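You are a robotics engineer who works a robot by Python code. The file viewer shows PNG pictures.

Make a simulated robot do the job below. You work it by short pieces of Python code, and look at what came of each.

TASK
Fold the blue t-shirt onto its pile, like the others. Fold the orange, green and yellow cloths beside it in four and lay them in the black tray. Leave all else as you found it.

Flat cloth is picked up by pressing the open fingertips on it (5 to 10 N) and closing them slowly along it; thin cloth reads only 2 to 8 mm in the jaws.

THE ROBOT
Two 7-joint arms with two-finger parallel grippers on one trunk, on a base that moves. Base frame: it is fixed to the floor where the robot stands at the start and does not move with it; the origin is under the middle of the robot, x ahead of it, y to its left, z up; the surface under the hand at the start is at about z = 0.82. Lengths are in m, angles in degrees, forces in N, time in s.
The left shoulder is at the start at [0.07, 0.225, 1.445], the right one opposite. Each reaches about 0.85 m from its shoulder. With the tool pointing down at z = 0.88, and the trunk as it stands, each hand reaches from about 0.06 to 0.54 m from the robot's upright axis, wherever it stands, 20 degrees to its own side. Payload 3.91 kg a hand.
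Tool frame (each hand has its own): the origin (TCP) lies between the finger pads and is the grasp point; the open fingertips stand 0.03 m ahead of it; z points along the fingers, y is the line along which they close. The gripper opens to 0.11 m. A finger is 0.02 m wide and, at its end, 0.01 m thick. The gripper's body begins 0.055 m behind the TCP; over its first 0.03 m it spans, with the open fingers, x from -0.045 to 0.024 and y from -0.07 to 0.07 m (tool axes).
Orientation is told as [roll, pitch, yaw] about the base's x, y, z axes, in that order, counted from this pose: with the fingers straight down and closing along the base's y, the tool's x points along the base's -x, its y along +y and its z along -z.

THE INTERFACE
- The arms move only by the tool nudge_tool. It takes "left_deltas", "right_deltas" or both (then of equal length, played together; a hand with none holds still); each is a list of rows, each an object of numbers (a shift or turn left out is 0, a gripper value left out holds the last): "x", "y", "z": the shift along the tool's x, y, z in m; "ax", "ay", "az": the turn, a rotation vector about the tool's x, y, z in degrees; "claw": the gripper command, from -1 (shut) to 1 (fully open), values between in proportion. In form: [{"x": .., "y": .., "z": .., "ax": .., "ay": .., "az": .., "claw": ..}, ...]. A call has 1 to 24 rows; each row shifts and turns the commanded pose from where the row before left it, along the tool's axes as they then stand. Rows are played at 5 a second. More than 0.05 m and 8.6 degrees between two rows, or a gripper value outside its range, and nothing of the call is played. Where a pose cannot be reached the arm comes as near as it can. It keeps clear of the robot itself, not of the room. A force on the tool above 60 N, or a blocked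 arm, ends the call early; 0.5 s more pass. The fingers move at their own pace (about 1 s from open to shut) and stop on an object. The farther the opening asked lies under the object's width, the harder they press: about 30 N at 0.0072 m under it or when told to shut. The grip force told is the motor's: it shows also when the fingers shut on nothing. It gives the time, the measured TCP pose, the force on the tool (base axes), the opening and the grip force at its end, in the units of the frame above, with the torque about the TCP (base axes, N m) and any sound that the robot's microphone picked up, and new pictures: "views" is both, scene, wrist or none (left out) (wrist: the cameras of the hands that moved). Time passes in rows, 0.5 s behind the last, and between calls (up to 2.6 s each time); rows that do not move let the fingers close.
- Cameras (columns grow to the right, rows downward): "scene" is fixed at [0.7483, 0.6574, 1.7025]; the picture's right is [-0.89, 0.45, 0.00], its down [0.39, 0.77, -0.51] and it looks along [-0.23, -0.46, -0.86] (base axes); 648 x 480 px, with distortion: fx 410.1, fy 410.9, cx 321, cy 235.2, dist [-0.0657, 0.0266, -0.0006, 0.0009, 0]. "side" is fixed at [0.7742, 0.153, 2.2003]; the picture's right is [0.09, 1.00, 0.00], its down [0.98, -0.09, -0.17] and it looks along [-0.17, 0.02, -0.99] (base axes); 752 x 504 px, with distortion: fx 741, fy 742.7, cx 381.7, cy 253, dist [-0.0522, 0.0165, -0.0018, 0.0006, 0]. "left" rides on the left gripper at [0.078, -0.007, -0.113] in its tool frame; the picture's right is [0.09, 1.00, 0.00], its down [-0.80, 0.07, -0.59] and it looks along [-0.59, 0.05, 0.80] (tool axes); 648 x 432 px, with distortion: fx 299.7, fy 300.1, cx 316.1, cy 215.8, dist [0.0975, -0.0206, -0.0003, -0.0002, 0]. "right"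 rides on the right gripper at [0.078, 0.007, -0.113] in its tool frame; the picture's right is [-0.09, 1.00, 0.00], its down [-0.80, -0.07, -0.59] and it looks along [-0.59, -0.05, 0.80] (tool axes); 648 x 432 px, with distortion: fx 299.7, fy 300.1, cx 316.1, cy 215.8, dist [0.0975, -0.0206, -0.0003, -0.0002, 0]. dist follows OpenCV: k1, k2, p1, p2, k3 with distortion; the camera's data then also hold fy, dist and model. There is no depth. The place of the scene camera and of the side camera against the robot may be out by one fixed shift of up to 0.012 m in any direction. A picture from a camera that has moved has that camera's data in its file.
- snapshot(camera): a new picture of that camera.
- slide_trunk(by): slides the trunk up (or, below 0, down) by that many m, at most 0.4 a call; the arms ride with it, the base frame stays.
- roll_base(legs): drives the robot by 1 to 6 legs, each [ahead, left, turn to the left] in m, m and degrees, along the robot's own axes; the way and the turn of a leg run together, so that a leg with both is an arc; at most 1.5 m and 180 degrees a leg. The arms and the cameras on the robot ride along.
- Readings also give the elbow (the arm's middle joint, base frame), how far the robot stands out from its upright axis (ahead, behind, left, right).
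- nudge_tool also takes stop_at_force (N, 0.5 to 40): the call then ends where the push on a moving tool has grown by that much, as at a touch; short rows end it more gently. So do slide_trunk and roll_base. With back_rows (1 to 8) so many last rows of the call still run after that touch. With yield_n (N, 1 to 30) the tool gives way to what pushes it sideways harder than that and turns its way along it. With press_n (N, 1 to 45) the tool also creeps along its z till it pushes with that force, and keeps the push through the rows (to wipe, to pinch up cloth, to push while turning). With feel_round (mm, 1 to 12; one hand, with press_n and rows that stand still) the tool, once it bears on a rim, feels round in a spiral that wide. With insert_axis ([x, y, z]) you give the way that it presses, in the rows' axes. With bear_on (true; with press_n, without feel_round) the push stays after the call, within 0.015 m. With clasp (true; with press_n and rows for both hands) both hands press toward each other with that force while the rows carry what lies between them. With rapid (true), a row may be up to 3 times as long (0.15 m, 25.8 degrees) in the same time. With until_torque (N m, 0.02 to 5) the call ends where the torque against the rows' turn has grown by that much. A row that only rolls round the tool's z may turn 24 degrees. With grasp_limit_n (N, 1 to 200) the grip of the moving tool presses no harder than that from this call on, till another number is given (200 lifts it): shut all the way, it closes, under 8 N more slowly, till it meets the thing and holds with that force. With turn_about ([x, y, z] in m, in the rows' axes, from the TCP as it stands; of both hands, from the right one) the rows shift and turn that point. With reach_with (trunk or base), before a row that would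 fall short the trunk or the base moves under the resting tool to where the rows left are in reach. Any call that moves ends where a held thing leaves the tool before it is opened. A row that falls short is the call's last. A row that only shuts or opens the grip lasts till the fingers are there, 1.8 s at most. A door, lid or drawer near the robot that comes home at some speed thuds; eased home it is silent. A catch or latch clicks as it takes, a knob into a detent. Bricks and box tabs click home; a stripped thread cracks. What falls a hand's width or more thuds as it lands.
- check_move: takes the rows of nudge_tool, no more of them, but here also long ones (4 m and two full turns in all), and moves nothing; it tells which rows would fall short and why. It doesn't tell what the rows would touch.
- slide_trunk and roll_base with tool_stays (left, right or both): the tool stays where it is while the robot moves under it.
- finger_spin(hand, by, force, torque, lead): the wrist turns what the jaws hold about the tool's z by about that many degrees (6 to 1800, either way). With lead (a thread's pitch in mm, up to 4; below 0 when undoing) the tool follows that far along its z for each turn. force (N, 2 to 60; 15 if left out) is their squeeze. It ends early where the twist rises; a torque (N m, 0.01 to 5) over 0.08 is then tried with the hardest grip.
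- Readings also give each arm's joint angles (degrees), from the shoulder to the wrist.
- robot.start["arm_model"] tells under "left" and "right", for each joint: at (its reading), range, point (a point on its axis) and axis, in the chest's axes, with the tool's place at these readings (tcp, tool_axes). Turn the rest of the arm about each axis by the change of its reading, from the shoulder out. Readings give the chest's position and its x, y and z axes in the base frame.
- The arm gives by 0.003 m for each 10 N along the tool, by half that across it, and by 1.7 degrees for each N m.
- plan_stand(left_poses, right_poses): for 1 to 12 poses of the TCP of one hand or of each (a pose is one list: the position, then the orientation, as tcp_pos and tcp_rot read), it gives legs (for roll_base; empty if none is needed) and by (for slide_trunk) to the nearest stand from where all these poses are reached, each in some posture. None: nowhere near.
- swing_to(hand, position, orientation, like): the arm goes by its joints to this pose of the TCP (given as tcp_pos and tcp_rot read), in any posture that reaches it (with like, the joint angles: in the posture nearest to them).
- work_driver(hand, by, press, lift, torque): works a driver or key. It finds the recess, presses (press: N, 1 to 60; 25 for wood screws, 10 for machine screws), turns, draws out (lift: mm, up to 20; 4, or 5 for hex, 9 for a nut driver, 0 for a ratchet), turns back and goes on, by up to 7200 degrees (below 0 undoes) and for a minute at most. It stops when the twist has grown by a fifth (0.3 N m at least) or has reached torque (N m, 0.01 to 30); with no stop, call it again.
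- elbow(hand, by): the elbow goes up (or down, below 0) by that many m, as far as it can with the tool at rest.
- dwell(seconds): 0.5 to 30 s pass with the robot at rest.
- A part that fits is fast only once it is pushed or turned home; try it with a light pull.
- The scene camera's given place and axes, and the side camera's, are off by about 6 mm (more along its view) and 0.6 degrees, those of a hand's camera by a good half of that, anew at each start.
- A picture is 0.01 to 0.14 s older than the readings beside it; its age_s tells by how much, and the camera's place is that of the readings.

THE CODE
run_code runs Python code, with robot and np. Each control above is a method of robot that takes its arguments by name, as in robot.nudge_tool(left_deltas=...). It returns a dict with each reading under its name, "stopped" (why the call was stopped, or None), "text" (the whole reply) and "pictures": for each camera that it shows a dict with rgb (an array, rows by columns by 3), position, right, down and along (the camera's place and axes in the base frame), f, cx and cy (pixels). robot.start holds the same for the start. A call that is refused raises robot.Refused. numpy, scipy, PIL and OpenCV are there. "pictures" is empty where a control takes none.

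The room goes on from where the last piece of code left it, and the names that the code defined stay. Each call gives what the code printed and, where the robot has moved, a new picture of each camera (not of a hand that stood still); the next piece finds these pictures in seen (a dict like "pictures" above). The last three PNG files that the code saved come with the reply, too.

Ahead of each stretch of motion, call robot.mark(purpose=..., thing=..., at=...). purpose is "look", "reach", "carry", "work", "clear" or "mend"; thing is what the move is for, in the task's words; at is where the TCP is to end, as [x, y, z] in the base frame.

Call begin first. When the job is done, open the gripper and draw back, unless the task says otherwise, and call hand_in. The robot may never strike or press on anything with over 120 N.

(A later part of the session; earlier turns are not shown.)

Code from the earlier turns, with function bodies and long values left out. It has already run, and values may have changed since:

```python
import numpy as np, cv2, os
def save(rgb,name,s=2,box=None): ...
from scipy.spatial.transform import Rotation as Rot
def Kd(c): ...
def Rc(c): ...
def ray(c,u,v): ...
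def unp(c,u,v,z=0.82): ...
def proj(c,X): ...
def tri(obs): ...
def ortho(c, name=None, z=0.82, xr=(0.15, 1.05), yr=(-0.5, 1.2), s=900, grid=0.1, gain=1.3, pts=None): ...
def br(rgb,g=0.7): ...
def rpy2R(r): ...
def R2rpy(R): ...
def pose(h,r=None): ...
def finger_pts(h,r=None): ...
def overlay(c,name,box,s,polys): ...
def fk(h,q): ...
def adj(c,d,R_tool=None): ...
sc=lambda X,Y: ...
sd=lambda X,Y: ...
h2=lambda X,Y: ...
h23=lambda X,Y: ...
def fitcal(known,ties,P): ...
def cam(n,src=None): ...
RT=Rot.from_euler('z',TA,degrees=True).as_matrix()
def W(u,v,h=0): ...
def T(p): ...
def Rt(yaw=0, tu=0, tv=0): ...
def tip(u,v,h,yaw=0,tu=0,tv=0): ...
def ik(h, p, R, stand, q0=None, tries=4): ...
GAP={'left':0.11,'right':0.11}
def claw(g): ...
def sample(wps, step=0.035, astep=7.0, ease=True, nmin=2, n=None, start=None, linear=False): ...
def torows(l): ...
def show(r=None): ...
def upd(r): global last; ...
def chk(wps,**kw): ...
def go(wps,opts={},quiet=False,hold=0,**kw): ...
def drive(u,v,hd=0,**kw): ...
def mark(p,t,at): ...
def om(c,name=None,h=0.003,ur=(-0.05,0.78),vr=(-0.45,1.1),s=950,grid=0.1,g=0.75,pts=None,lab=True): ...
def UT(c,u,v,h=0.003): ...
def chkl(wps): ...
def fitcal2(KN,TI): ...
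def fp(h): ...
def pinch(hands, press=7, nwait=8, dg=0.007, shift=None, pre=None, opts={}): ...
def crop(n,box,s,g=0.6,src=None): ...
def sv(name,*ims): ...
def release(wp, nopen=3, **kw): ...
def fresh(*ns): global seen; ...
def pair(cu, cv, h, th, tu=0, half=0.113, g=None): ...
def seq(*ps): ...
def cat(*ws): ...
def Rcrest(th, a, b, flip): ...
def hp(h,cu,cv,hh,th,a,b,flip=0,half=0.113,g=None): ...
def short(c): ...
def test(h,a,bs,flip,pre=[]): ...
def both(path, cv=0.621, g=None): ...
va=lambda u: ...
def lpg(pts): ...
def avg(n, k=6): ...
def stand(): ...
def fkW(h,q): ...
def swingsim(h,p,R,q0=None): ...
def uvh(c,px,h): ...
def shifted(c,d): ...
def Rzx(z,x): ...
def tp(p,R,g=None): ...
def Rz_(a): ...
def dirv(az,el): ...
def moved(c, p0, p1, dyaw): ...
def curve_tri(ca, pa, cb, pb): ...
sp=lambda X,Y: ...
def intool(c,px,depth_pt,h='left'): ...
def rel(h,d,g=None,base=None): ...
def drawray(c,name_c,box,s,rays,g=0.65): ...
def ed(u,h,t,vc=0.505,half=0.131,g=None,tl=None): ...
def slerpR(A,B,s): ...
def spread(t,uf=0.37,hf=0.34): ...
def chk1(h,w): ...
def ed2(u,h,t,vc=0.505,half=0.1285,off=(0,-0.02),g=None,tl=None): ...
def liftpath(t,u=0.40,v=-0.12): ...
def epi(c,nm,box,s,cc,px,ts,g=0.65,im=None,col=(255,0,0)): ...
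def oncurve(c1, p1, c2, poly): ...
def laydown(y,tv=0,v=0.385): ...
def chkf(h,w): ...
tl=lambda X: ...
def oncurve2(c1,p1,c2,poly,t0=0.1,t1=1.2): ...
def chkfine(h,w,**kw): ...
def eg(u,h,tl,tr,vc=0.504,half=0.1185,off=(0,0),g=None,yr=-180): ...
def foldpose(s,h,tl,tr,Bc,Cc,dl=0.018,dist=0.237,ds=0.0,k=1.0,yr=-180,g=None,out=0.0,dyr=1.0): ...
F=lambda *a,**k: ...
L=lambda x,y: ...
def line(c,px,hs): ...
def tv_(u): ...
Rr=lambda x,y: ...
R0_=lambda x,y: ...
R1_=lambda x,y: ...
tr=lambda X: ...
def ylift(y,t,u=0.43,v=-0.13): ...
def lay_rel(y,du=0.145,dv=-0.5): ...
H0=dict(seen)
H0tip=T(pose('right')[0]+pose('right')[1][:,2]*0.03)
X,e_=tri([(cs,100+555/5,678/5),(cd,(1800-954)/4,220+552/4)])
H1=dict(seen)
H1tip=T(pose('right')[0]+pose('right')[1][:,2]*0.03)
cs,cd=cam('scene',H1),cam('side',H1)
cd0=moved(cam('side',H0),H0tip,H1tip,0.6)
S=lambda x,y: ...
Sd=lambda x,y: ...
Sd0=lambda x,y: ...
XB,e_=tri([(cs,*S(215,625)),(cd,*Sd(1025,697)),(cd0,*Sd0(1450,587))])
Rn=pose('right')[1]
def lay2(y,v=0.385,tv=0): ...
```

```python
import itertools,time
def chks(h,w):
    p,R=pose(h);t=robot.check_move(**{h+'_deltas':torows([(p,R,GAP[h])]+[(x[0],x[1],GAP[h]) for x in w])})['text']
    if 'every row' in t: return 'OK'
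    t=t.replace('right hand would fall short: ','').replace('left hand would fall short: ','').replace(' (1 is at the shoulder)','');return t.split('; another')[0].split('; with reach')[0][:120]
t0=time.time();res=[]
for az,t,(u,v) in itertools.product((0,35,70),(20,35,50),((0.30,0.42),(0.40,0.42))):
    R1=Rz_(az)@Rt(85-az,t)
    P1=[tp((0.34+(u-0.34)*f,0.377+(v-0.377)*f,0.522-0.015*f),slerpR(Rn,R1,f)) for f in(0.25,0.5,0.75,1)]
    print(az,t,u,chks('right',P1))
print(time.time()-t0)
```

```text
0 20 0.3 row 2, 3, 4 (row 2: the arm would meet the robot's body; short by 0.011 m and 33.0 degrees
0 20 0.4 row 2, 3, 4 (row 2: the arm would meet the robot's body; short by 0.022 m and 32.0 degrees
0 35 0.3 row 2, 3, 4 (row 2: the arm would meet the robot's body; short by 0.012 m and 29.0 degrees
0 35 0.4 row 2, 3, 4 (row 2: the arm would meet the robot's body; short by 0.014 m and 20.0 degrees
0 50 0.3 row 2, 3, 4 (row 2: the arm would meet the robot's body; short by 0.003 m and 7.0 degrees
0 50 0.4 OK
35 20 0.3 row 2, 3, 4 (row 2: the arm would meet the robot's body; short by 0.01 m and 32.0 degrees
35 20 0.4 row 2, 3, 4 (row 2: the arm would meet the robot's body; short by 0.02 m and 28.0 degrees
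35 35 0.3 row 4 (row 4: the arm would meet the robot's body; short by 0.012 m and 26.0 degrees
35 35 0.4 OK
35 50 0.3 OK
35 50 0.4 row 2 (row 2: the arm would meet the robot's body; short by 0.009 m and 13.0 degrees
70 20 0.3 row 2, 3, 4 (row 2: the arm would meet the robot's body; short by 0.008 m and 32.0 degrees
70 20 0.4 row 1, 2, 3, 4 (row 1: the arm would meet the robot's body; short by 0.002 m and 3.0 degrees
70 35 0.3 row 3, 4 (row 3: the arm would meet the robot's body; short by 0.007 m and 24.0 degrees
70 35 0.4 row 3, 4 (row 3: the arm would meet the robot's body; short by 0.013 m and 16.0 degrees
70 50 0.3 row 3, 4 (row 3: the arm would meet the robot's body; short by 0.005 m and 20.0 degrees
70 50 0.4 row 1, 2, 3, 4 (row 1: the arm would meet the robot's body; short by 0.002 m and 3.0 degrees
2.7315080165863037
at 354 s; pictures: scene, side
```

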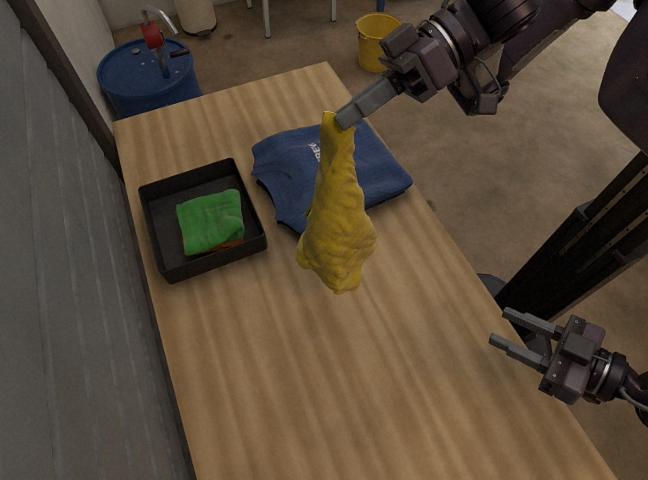

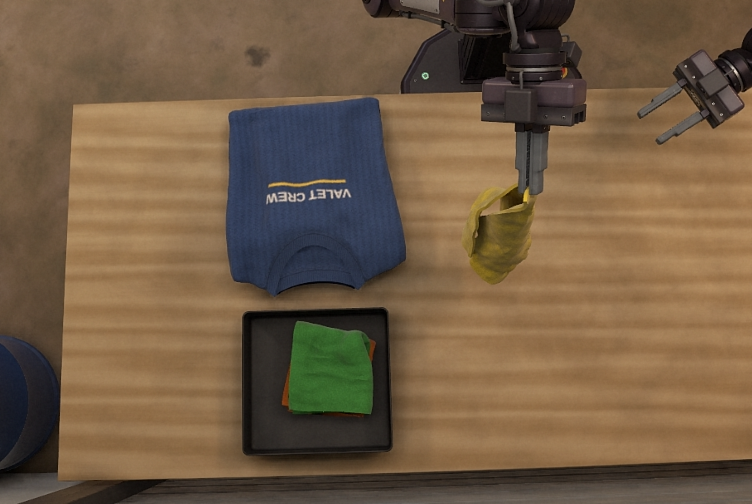

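```python
def turnpath(R1,p1,n=4): 
    p0=H1tip;return [tp(p0+(np.array(p1)-p0)*f,slerpR(Rn,R1,f)) for f in np.linspace(0,1,n+1)[1:]]
good=[]
for az,t,p1 in itertools.product((30,45,60,75),(35,50,62),((0.30,0.42,0.46),(0.36,0.44,0.46),(0.42,0.46,0.46))):
    R1=Rz_(az)@Rt(75-az,t);c=chks('right',turnpath(R1,p1,6))
    if c=='OK': good.append((az,t,p1))
print(good)
for az,t,p1 in good[::2]:
    R1=Rz_(az)@Rt(75-az,t);out=[]
    for yf in(200,235,270):
        w=turnpath(R1,p1,4)+[tip(0.38,0.41,0.38,120,40,10),tip(0.385,0.39,0.32,160,45),tip(0.385,0.385,0.315,(160+yf)/2,45)]+lay2(yf)
        out.append(chks('right',w)[:75])
    print(az,t,p1,out)
```

```text
[(30, 35, (0.3, 0.42, 0.46)), (30, 35, (0.36, 0.44, 0.46)), (30, 35, (0.42, 0.46, 0.46)), (30, 50, (0.3, 0.42, 0.46)), (30, 50, (0.42, 0.46, 0.46)), (30, 62, (0.3, 0.42, 0.46)), (30, 62, (0.36, 0.44, 0.46)), (30, 62, (0.42, 0.46, 0.46)), (45, 35, (0.42, 0.46, 0.46)), (45, 50, (0.3, 0.42, 0.46)), (45, 62, (0.3, 0.42, 0.46)), (45, 62, (0.36, 0.44, 0.46)), (45, 62, (0.42, 0.46, 0.46)), (60, 62, (0.36, 0.44, 0.46)), (60, 62, (0.42, 0.46, 0.46))]
30 35 (0.3, 0.42, 0.46) ['OK', 'OK', 'OK']
30 35 (0.42, 0.46, 0.46) ['OK', 'OK', 'OK']
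30 50 (0.42, 0.46, 0.46) ["row 3, 4, 5, 6, 7, 8 (row 3: the arm would meet the robot's body; short by ", "row 3, 4, 5, 6, 7 (row 3: the arm would meet the robot's body; short by 0.0", "row 3, 4, 5, 6, 7 (row 3: the arm would meet the robot's body; short by 0.0"]
30 62 (0.36, 0.44, 0.46) ['OK', 'OK', 'OK']
45 35 (0.42, 0.46, 0.46) ['OK', 'OK', 'OK']
45 62 (0.3, 0.42, 0.46) ['OK', 'OK', 'OK']
45 62 (0.42, 0.46, 0.46) ['OK', 'OK', 'OK']
60 62 (0.42, 0.46, 0.46) ['OK', 'OK', 'OK']
at 354 s; pictures: scene, side
```

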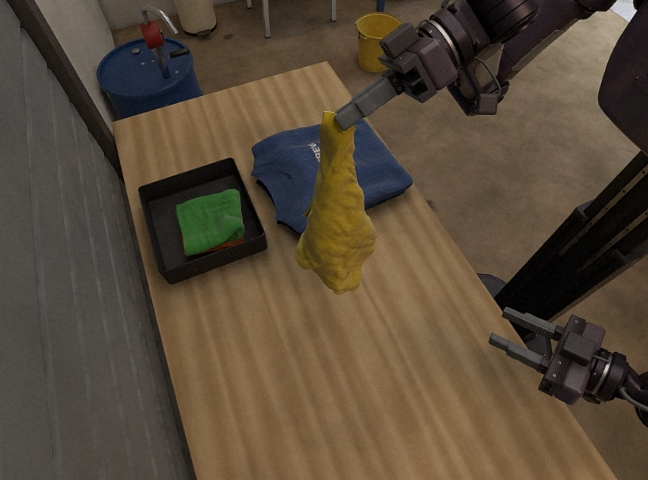

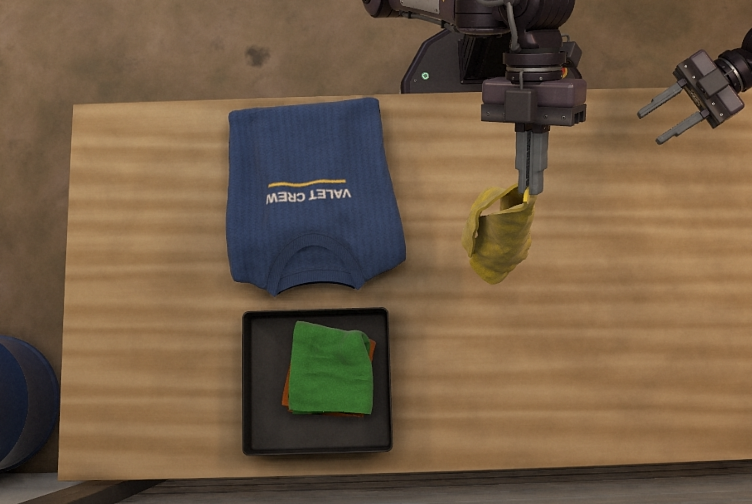

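```python
cand=[]
for az,y,t,p1 in itertools.product((45,55,65,75),(15,35,55),(45,55,65),((0.30,0.42,0.46),(0.35,0.45,0.46))):
    R1=Rz_(az)@Rt(y,t);rv=np.degrees(Rot.from_matrix(R1@Rn.T).as_rotvec())
    if not 92<rv[2]<125: continue
    c=chks('right',turnpath(R1,p1,8))
    if c=='OK':
        w=turnpath(R1,p1,6)+[tip(0.38,0.41,0.38,130,40,10),tip(0.385,0.39,0.32,170,45),tip(0.385,0.385,0.315,220,45)]+lay2(270)
        print(az,y,t,p1,'turn',rv[2].round(),'g',(R1.T@[0,0,-1]).round(2),chks('right',w)[:60])
for azl in(-70,-90,-105,-120):
    for B_ in((0.34,0.46,0.235),(0.39,0.49,0.235)):
        R_=Rzx(dirv(azl,-15),[0,0,-1]);d_=dirv(azl,-15)
        print(azl,B_,chks('left',[tp(np.array(B_)-d_*0.09,R_),tp(np.array(B_)+d_*0.02,R_),tip(0.385,0.62,0.31,-90,45)]))
```

```text
55 55 55 (0.3, 0.42, 0.46) turn 92.0 g [0.47 0.67 0.57] OK
55 55 55 (0.35, 0.45, 0.46) turn 92.0 g [0.47 0.67 0.57] OK
65 35 55 (0.35, 0.45, 0.46) turn 95.0 g [0.67 0.47 0.57] OK
65 55 45 (0.35, 0.45, 0.46) turn 108.0 g [0.41 0.58 0.71] OK
65 55 55 (0.3, 0.42, 0.46) turn 100.0 g [0.47 0.67 0.57] OK
65 55 55 (0.35, 0.45, 0.46) turn 100.0 g [0.47 0.67 0.57] OK
65 55 65 (0.3, 0.42, 0.46) turn 92.0 g [0.52 0.74 0.42] OK
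65 55 65 (0.35, 0.45, 0.46) turn 92.0 g [0.52 0.74 0.42] OK
75 15 65 (0.35, 0.45, 0.46) turn 93.0 g [0.88 0.23 0.42] OK
75 35 55 (0.35, 0.45, 0.46) turn 103.0 g [0.67 0.47 0.57] OK
75 35 65 (0.3, 0.42, 0.46) turn 97.0 g [0.74 0.52 0.42] OK
75 35 65 (0.35, 0.45, 0.46) turn 97.0 g [0.74 0.52 0.42] OK
75 55 45 (0.3, 0.42, 0.46) turn 115.0 g [0.41 0.58 0.71] OK
75 55 45 (0.35, 0.45, 0.46) turn 115.0 g [0.41 0.58 0.71] OK
75 55 55 (0.3, 0.42, 0.46) turn 108.0 g [0.47 0.67 0.57] OK
75 55 55 (0.35, 0.45, 0.46) turn 108.0 g [0.47 0.67 0.57] OK
75 55 65 (0.3, 0.42, 0.46) turn 100.0 g [0.52 0.74 0.42] OK
75 55 65 (0.35, 0.45, 0.46) turn 100.0 g [0.52 0.74 0.42] OK
-70 (0.34, 0.46, 0.235) OK
-70 (0.39, 0.49, 0.235) OK
-90 (0.34, 0.46, 0.235) OK
-90 (0.39, 0.49, 0.235) OK
-105 (0.34, 0.46, 0.235) OK
-105 (0.39, 0.49, 0.235) row 1, 2 (row 1: the arm is stretched; short by 0.014 m and 2.0 degrees
-120 (0.34, 0.46, 0.235) row 1, 2 (row 1: the arm is stretched; short by 0.026 m and 6.0 degrees
-120 (0.39, 0.49, 0.235) row 1, 2, 3 (row 1: the arm is stretched; short by 0.058 m and 12.0 degrees
at 354 s; pictures: scene, side
```

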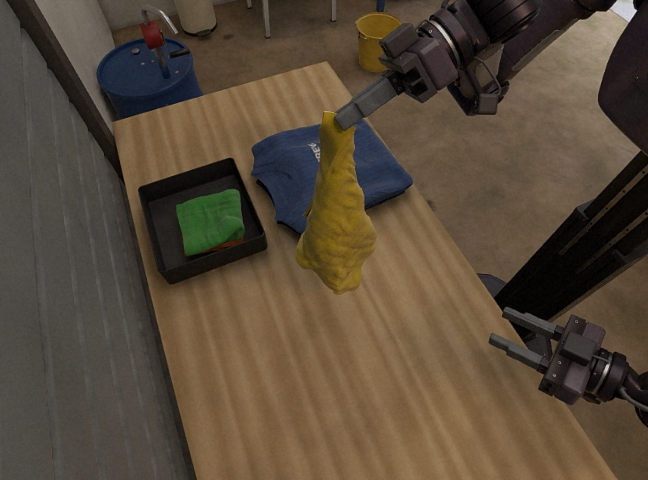

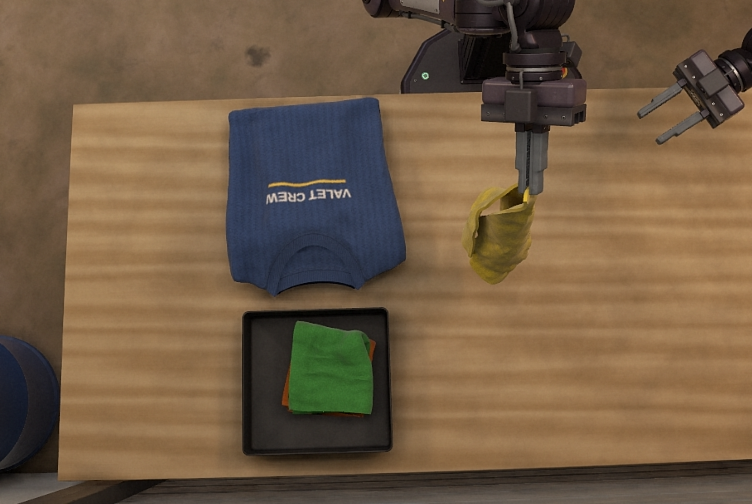

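```python
R1=Rz_(75)@Rt(52,47);p1=(0.30,0.42,0.465)
RL1=Rzx(dirv(-76,-15),[0,0,-1]);pl0=T(pose('left')[0]+pose('left')[1][:,2]*0.03);RL0=pose('left')[1]
wp={'right':turnpath(R1,p1,2),'left':[tp((0.235,0.62,0.27),slerpR(RL0,RL1,0.5),0.038),tp((0.30,0.58,0.27),RL1,0.036)]}
r=chk(wp,astep=6.5)
print(chks('right',turnpath(R1,p1,6)+[tip(0.38,0.41,0.38,130,40,10),tip(0.385,0.39,0.32,170,45),tip(0.385,0.385,0.315,220,45)]+lay2(270)))
if 'every row' in r['text']:
    mark('reach','yellow cloth',wp['left'][-1][0])
    r=go(wp,astep=6.5)
```

```text
rows 24 every row is in reach
OK
rows 24
left tip(T) [0.3001 0.5796 0.2723] rot [0.5, -74.7, -80.0] F [-0.3, 1.9, -3.1] gap 0.037 0.0 q [64, 54, -106, 94, 6, 32, 58] elb h 0.54
right tip(T) [0.3004 0.4192 0.4678] rot [-40.3, -26.9, 133.2] F [-0.3, 0.2, -1.7] gap 0.0025 30.0 q [59, 58, -41, 110, -74, 14, 13] elb h 0.55
t 360.6 stopped None base [0.0324, 0.5426, -2.9] chest z 1.4465
["left joints allow a turn about the tool's z of: [250.0, -160.0]", "right joints allow a turn about the tool's z of: [160.0, -190.0]"]
at 361 s; pictures: scene, right, left, side
```

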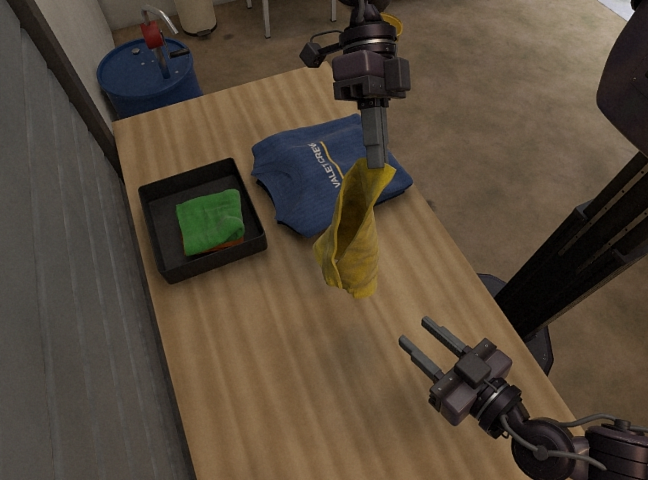

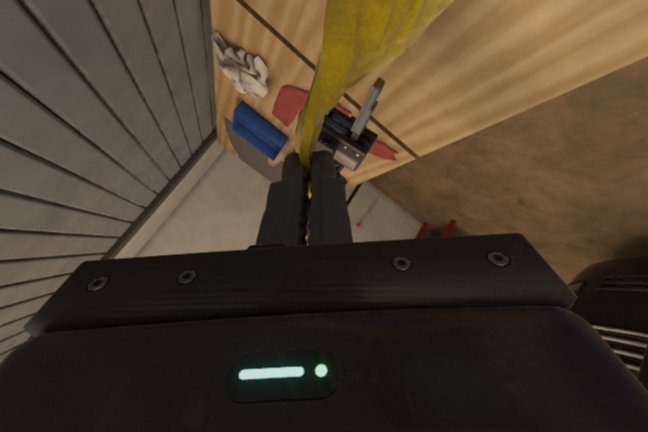

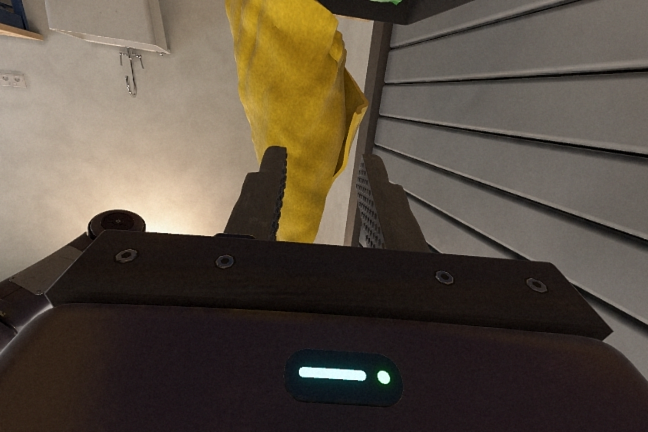

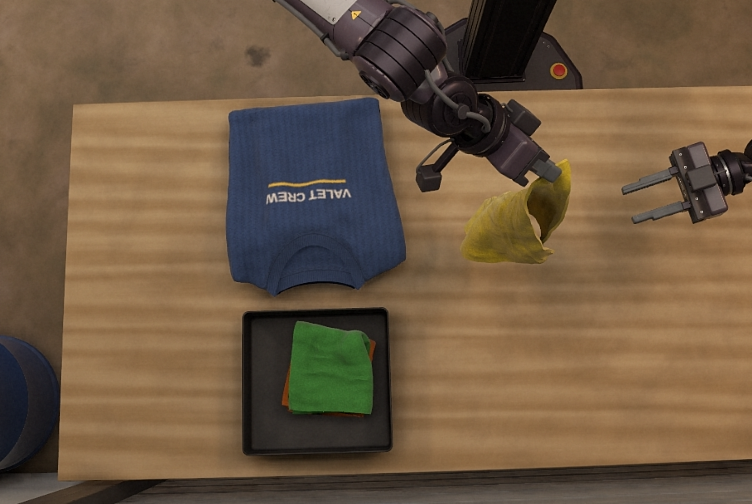

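```python
for n in('scene','side','left','right'): avg(n,5)
H2=dict(seen);H2tip=T(pose('right')[0]+pose('right')[1][:,2]*0.03)
sv('a.png',crop('scene',(290,120,490,350),4),crop('side',(470,120,650,300),5.5))
sv('b.png',crop('left',(180,0,480,260),3.4),crop('right',(200,0,600,260),2.4))
```

```text
at 363 s; pictures: a.png, b.png
```

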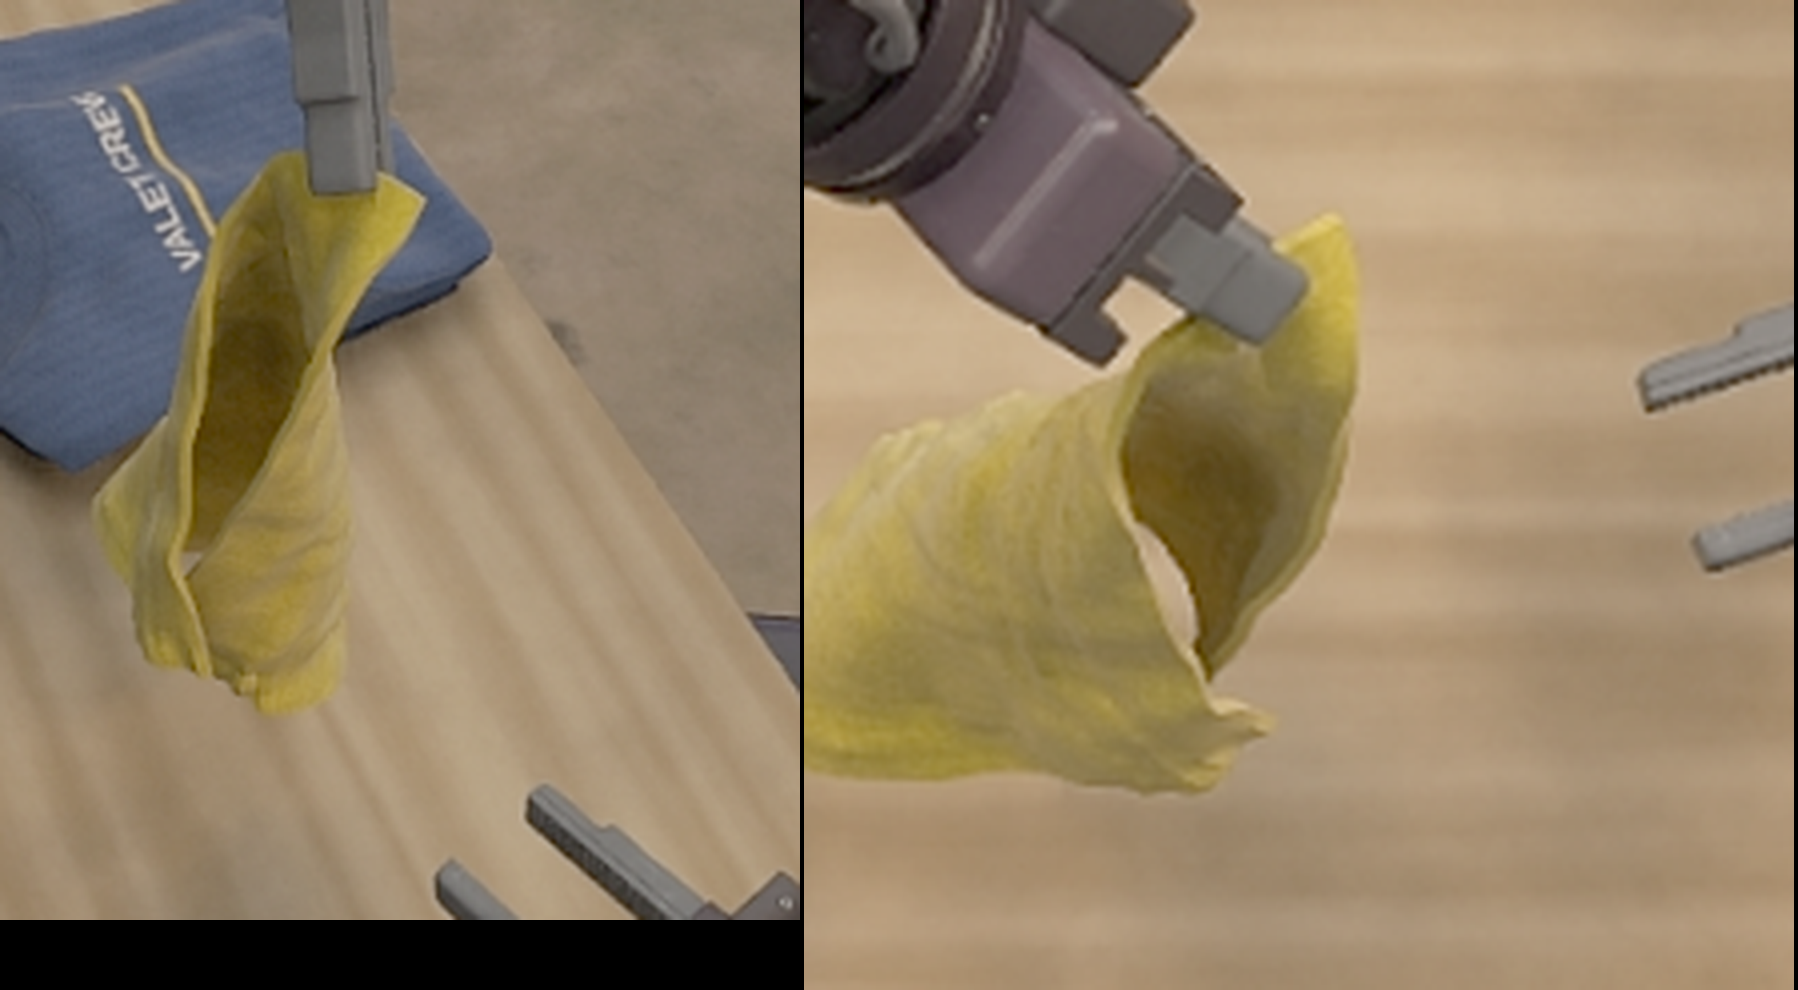

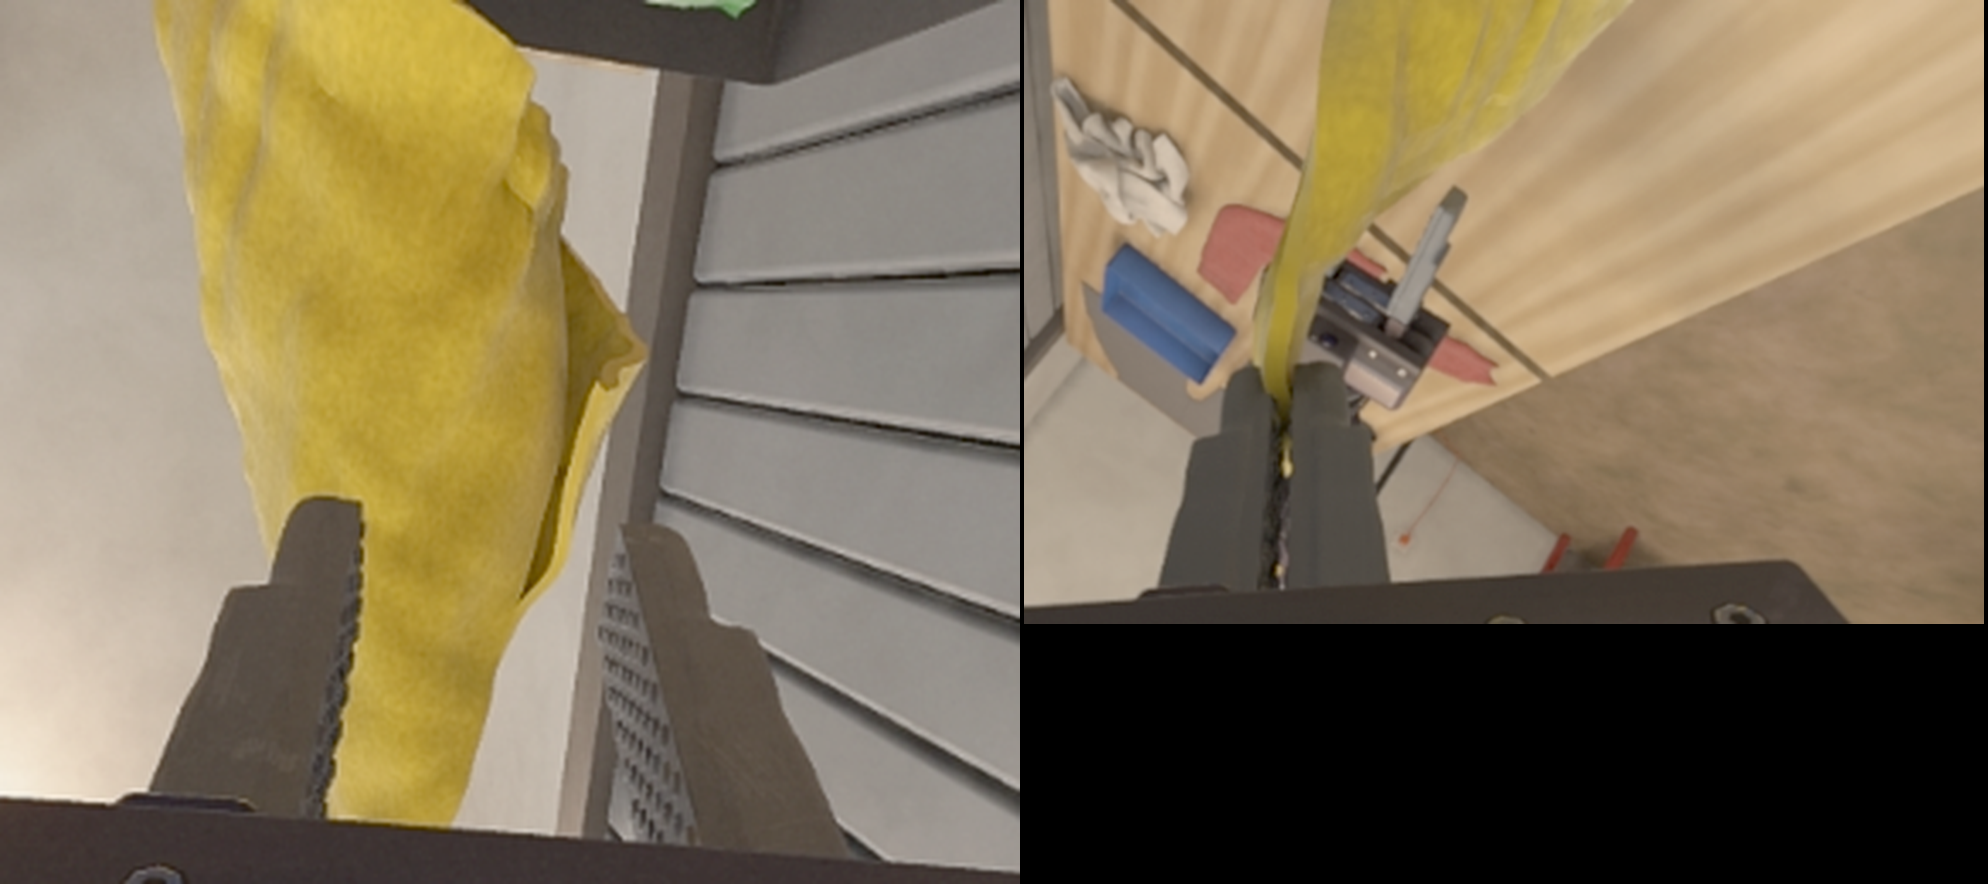

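```python
for n in('scene','side','left'): avg(n,10)
H2=dict(seen)
sv('a.png',crop('left',(320,40,390,200),6),crop('scene',(310,235,370,305),13),crop('side',(510,225,570,275),11))
```

```text
at 363 s; pictures: a.png
```

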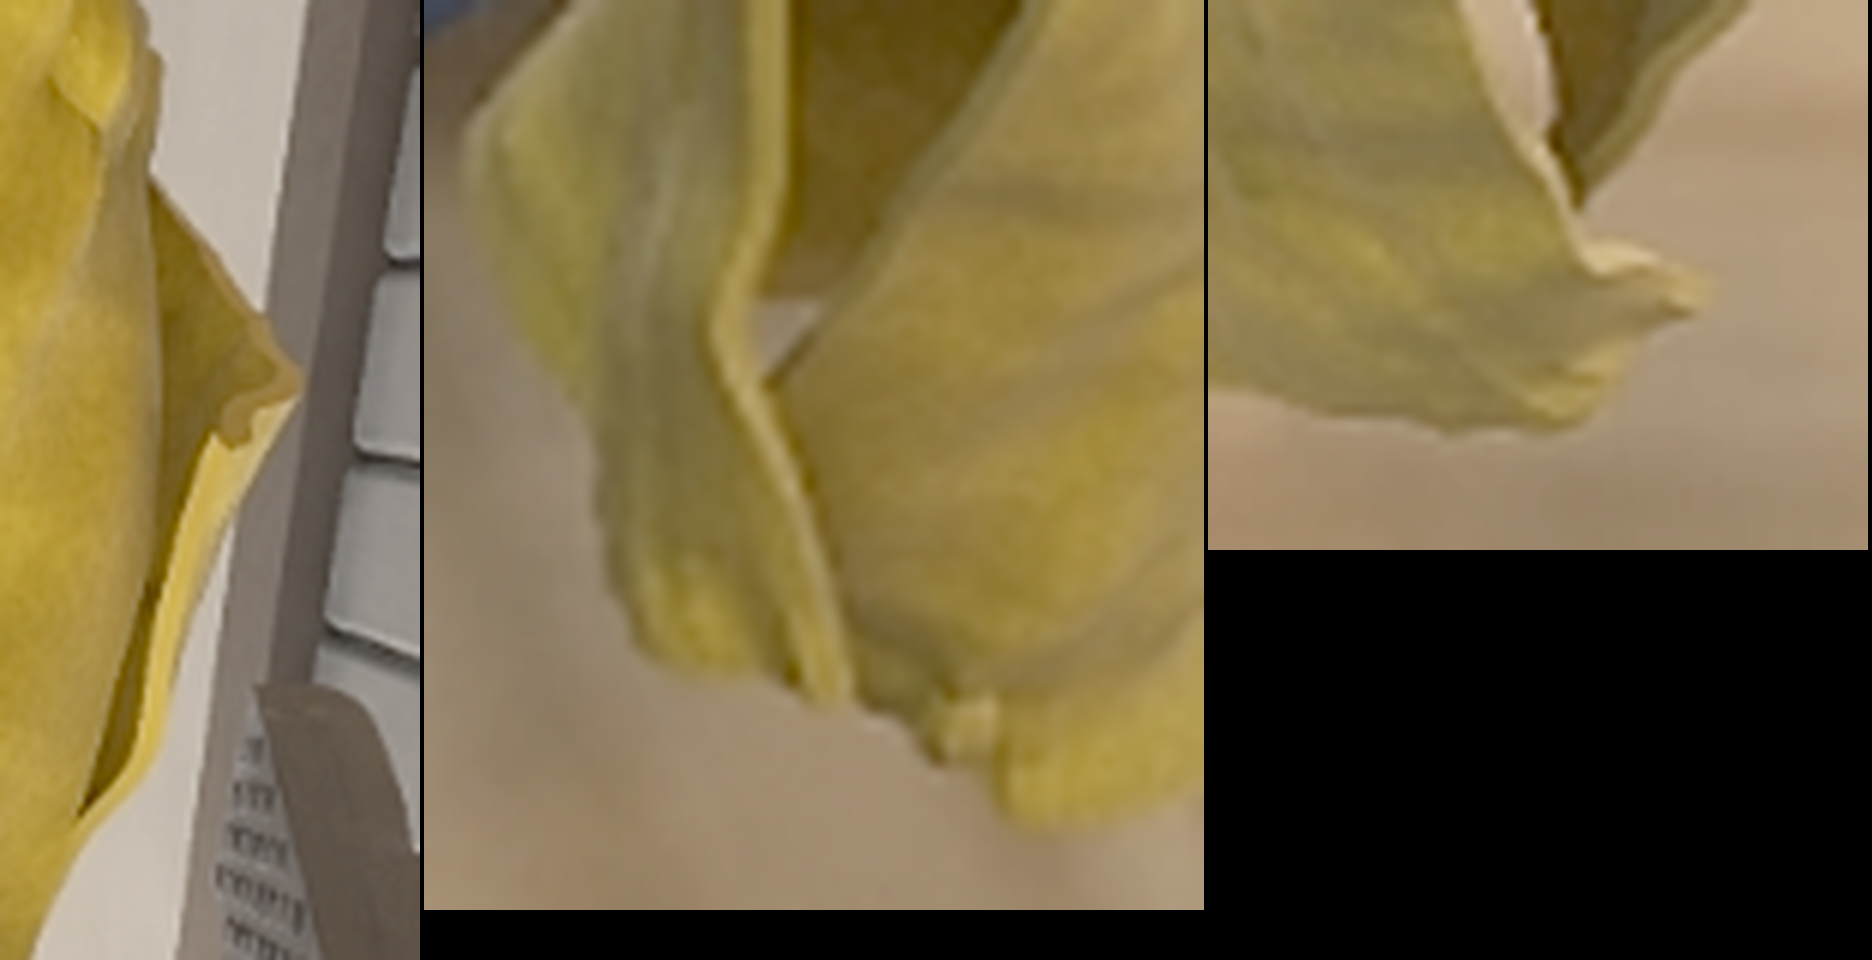

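```python
cl,cs,cd=[cam(n,H2) for n in('left','scene','side')]
L=lambda x,y:(320+x/6-0.5,40+y/6-0.5);S=lambda x,y:(310+(x-424)/13-0.5,235+y/13-0.5);Sd=lambda x,y:(510+(x-1208)/11-0.5,225+y/11-0.5)
XB,e_=tri([(cl,*L(222,435)),(cs,*S(835,700)),(cd,*Sd(1708,295))]);print('B',T(XB).round(4),np.round(e_,4));TB=T(XB)
XB2,e_=tri([(cl,*L(222,435)),(cs,*S(835,700))]);print('B',T(XB2).round(4),np.round(e_,4))
sideL=[L(*p) for p in[(222,437),(200,490),(178,560),(160,640),(150,730),(135,775),(90,825)]]
for p in[(830,640),(810,560),(780,470),(745,385),(730,320),(760,230)]:
    X,d=oncurve2(cs,S(*p),cl,sideL,0.6,1.0);print('side edge',(T(X)-TB).round(4),round(d,1))
lowL=[L(*p) for p in[(225,435),(245,410),(280,395),(297,380),(270,340),(240,300),(200,240),(155,180)]]
for p in[(790,690),(740,675),(690,675),(650,650),(625,600)]:
    X,d=oncurve2(cs,S(*p),cl,lowL,0.6,1.0);print('low edge (scene)',(T(X)-TB).round(4),round(d,1))
for p in[(1680,315),(1630,345),(1615,385),(1580,420),(1520,432),(1440,432),(1340,415)]:
    X,d=oncurve2(cd,Sd(*p),cl,lowL,1.0,1.4);print('low edge (side)',(T(X)-TB).round(4),round(d,1))
inL=[L(*p) for p in[(150,180),(160,300),(160,420),(155,540),(130,650),(100,760),(80,820)]]
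o=np.array(cl['position'])
for p in inL:
    r_=ray(cl,*p);print('inner silhouette',[(T(o+r_*t)-TB).round(3).tolist() for t in(0.28,0.30,0.32)])
print('dist to B',np.linalg.norm(XB-o), 'AB',np.linalg.norm(TB-H2tip))
for p in[(1030,10),(950,120),(870,260),(780,375)]:
    print('inner edge',[(UT(cs,*S(*p),h)-TB).round(3).tolist() for h in(0.24,0.27,0.30)])
print([(UT(cd,*Sd(*p),h)-TB).round(3).tolist() for p,h in[((1745,5),0.36),((1650,100),0.31),((1585,195),0.26)]])
```

```text
B [0.364  0.4675 0.2477] [0.0005 0.0009 0.0013]
B [0.3633 0.4673 0.2476] [0.0002 0.0002]
side edge [-0.0015 -0.0041  0.0099] 0.1
side edge [-0.0012 -0.0103  0.0216] 0.1
side edge [ 0.0004 -0.0168  0.0361] 0.2
side edge [ 0.0026 -0.0232  0.0491] 0.1
side edge [ 0.0025 -0.0282  0.057 ] 0.1
side edge [-0.0035 -0.0333  0.0665] 1.3
low edge (scene) [ 0.0033 -0.0045 -0.002 ] 0.0
low edge (scene) [ 0.0046 -0.0159 -0.0197] 0.1
low edge (scene) [ 0.0118 -0.0161 -0.0135] 0.1
low edge (scene) [ 0.0165 -0.0185 -0.0063] 0.1
low edge (scene) [ 0.0145 -0.0306 -0.0169] 0.0
low edge (side) [ 0.0013  0.0001 -0.0161] 0.1
low edge (side) [ 0.0075 -0.0104 -0.0036] 0.1
low edge (side) [ 0.0119 -0.0111 -0.0112] 0.0
low edge (side) [ 0.0171 -0.017  -0.0088] 0.0
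low edge (side) [ 0.0191 -0.0264 -0.0055] 0.1
low edge (side) [ 0.0191 -0.0383 -0.003 ] 0.1
low edge (side) [ 0.0126 -0.0476 -0.0261] 0.1
inner silhouette [[-0.015, -0.003, -0.031], [-0.008, -0.022, -0.033], [-0.001, -0.04, -0.035]]
inner silhouette [[-0.011, -0.002, -0.017], [-0.004, -0.021, -0.017], [0.003, -0.04, -0.018]]
inner silhouette [[-0.01, -0.002, -0.001], [-0.003, -0.021, -0.001], [0.005, -0.039, -0.0]]
inner silhouette [[-0.009, -0.001, 0.015], [-0.002, -0.019, 0.017], [0.006, -0.038, 0.018]]
inner silhouette [[-0.011, 0.001, 0.031], [-0.004, -0.018, 0.033], [0.003, -0.037, 0.036]]
inner silhouette [[-0.015, 0.002, 0.047], [-0.008, -0.016, 0.051], [-0.001, -0.035, 0.055]]
inner silhouette [[-0.017, 0.003, 0.056], [-0.011, -0.015, 0.061], [-0.004, -0.033, 0.065]]
dist to B 0.2819368063384509 AB 0.23414364890603062
inner edge [[-0.071, -0.085, -0.008], [-0.061, -0.07, 0.022], [-0.051, -0.055, 0.052]]
inner edge [[-0.053, -0.074, -0.008], [-0.044, -0.059, 0.022], [-0.035, -0.045, 0.052]]
inner edge [[-0.034, -0.059, -0.008], [-0.026, -0.045, 0.022], [-0.018, -0.031, 0.052]]
inner edge [[-0.016, -0.048, -0.008], [-0.008, -0.035, 0.022], [-0.001, -0.021, 0.052]]
[[-0.017, -0.02, 0.112], [-0.015, -0.021, 0.062], [-0.011, -0.019, 0.012]]
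at 363 s; pictures: none, as the robot has not moved
```

```python
Sd2=lambda x,y:(470+(x-804)/5.5-0.5,120+y/5.5-0.5)
adS=[Sd2(*p) for p in[(1340,220),(1358,300),(1352,400),(1335,480),(1312,550),(1270,605),(1235,650),(1210,680)]]
S2=lambda x,y:(290+x/4-0.5,120+y/4-0.5)
for p in[(400,245),(360,300),(325,350),(295,400),(270,455),(245,500),(220,545),(195,572)]:
    X,d=oncurve2(cs,S2(*p),cd,adS,0.5,1.0);print('AD',(T(X)-TB).round(4),round(d,1))
X,e_=tri([(cl,*L(100,125)),(cs,*S(975,705))]);print('bump',(T(X)-TB).round(4),np.round(e_,4))
X,e_=tri([(cl,180+532/3.4,70/3.4),(cs,*S(1020,820))]);print('low lobe',(T(X)-TB).round(4),np.round(e_,4))
```

```text
AD [-0.0715 -0.0276  0.214 ] 0.1
AD [-0.0569 -0.0231  0.1984] 0.1
AD [-0.0451 -0.0206  0.1806] 0.0
AD [-0.0354 -0.019   0.1589] 0.2
AD [-0.0272 -0.0169  0.1318] 0.2
AD [-0.0199 -0.0178  0.1037] 0.2
AD [-0.0131 -0.0209  0.0689] 0.0
AD [-0.0058 -0.0256  0.0437] 0.1
bump [-0.0239 -0.005  -0.0366] [0.002 0.002]
low lobe [-0.0289  0.0037 -0.061 ] [0.0013 0.0013]
at 363 s; pictures: none, as the robot has not moved
```

```python
zg=dirv(-53,-20);RLg=Rzx(zg,-np.array([0,-0.42,0.9]));ax=RT.T@RLg
pre=TB-ax[:,0]*0.013-zg*0.04+ax[:,1]*0.005;print(pre.round(3),ax.round(2))
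w=[tp((0.31,0.545,0.272),slerpR(pose('left')[1],RLg,0.5),0.03),tp(pre,RLg,0.024)]
r=chk({'left':w+[tp(pre+zg*0.06,RLg)]},step=0.02)
if 'every row' in r['text']:
    mark('reach','yellow cloth',w[-1][0])
    r=go({'left':w},step=0.02,astep=5)
    for n in('scene','side','left'): avg(n,8)
    H3=dict(seen)
    sv('a.png',crop('left',(250,20,400,220),5),crop('scene',(310,235,400,330),10))
    sv('b.png',crop('side',(510,190,620,280),10))
```

```text
[0.345 0.495 0.274] [[ 0.    0.82  0.57]
 [ 0.42  0.51 -0.75]
 [-0.91  0.24 -0.34]]
rows 10 every row is in reach
rows 7
left tip(T) [0.3451 0.4939 0.2751] rot [35.2, -65.7, -94.8] F [-1.4, 1.4, -4.0] gap 0.0232 0.0 q [62, 42, -104, 99, 12, -7, 51] elb h 0.51
right tip(T) [0.3001 0.4186 0.4678] rot [-40.4, -26.9, 133.2] F [-0.7, 0.3, -1.4] gap 0.0025 29.6 q [59, 58, -41, 110, -73, 14, 13] elb h 0.55
t 364.6 stopped None base [0.0324, 0.5426, -2.9] chest z 1.4473
["left joints allow a turn about the tool's z of: [240.0, -180.0]"]
at 365 s; pictures: scene, left, side, a.png, b.png
```

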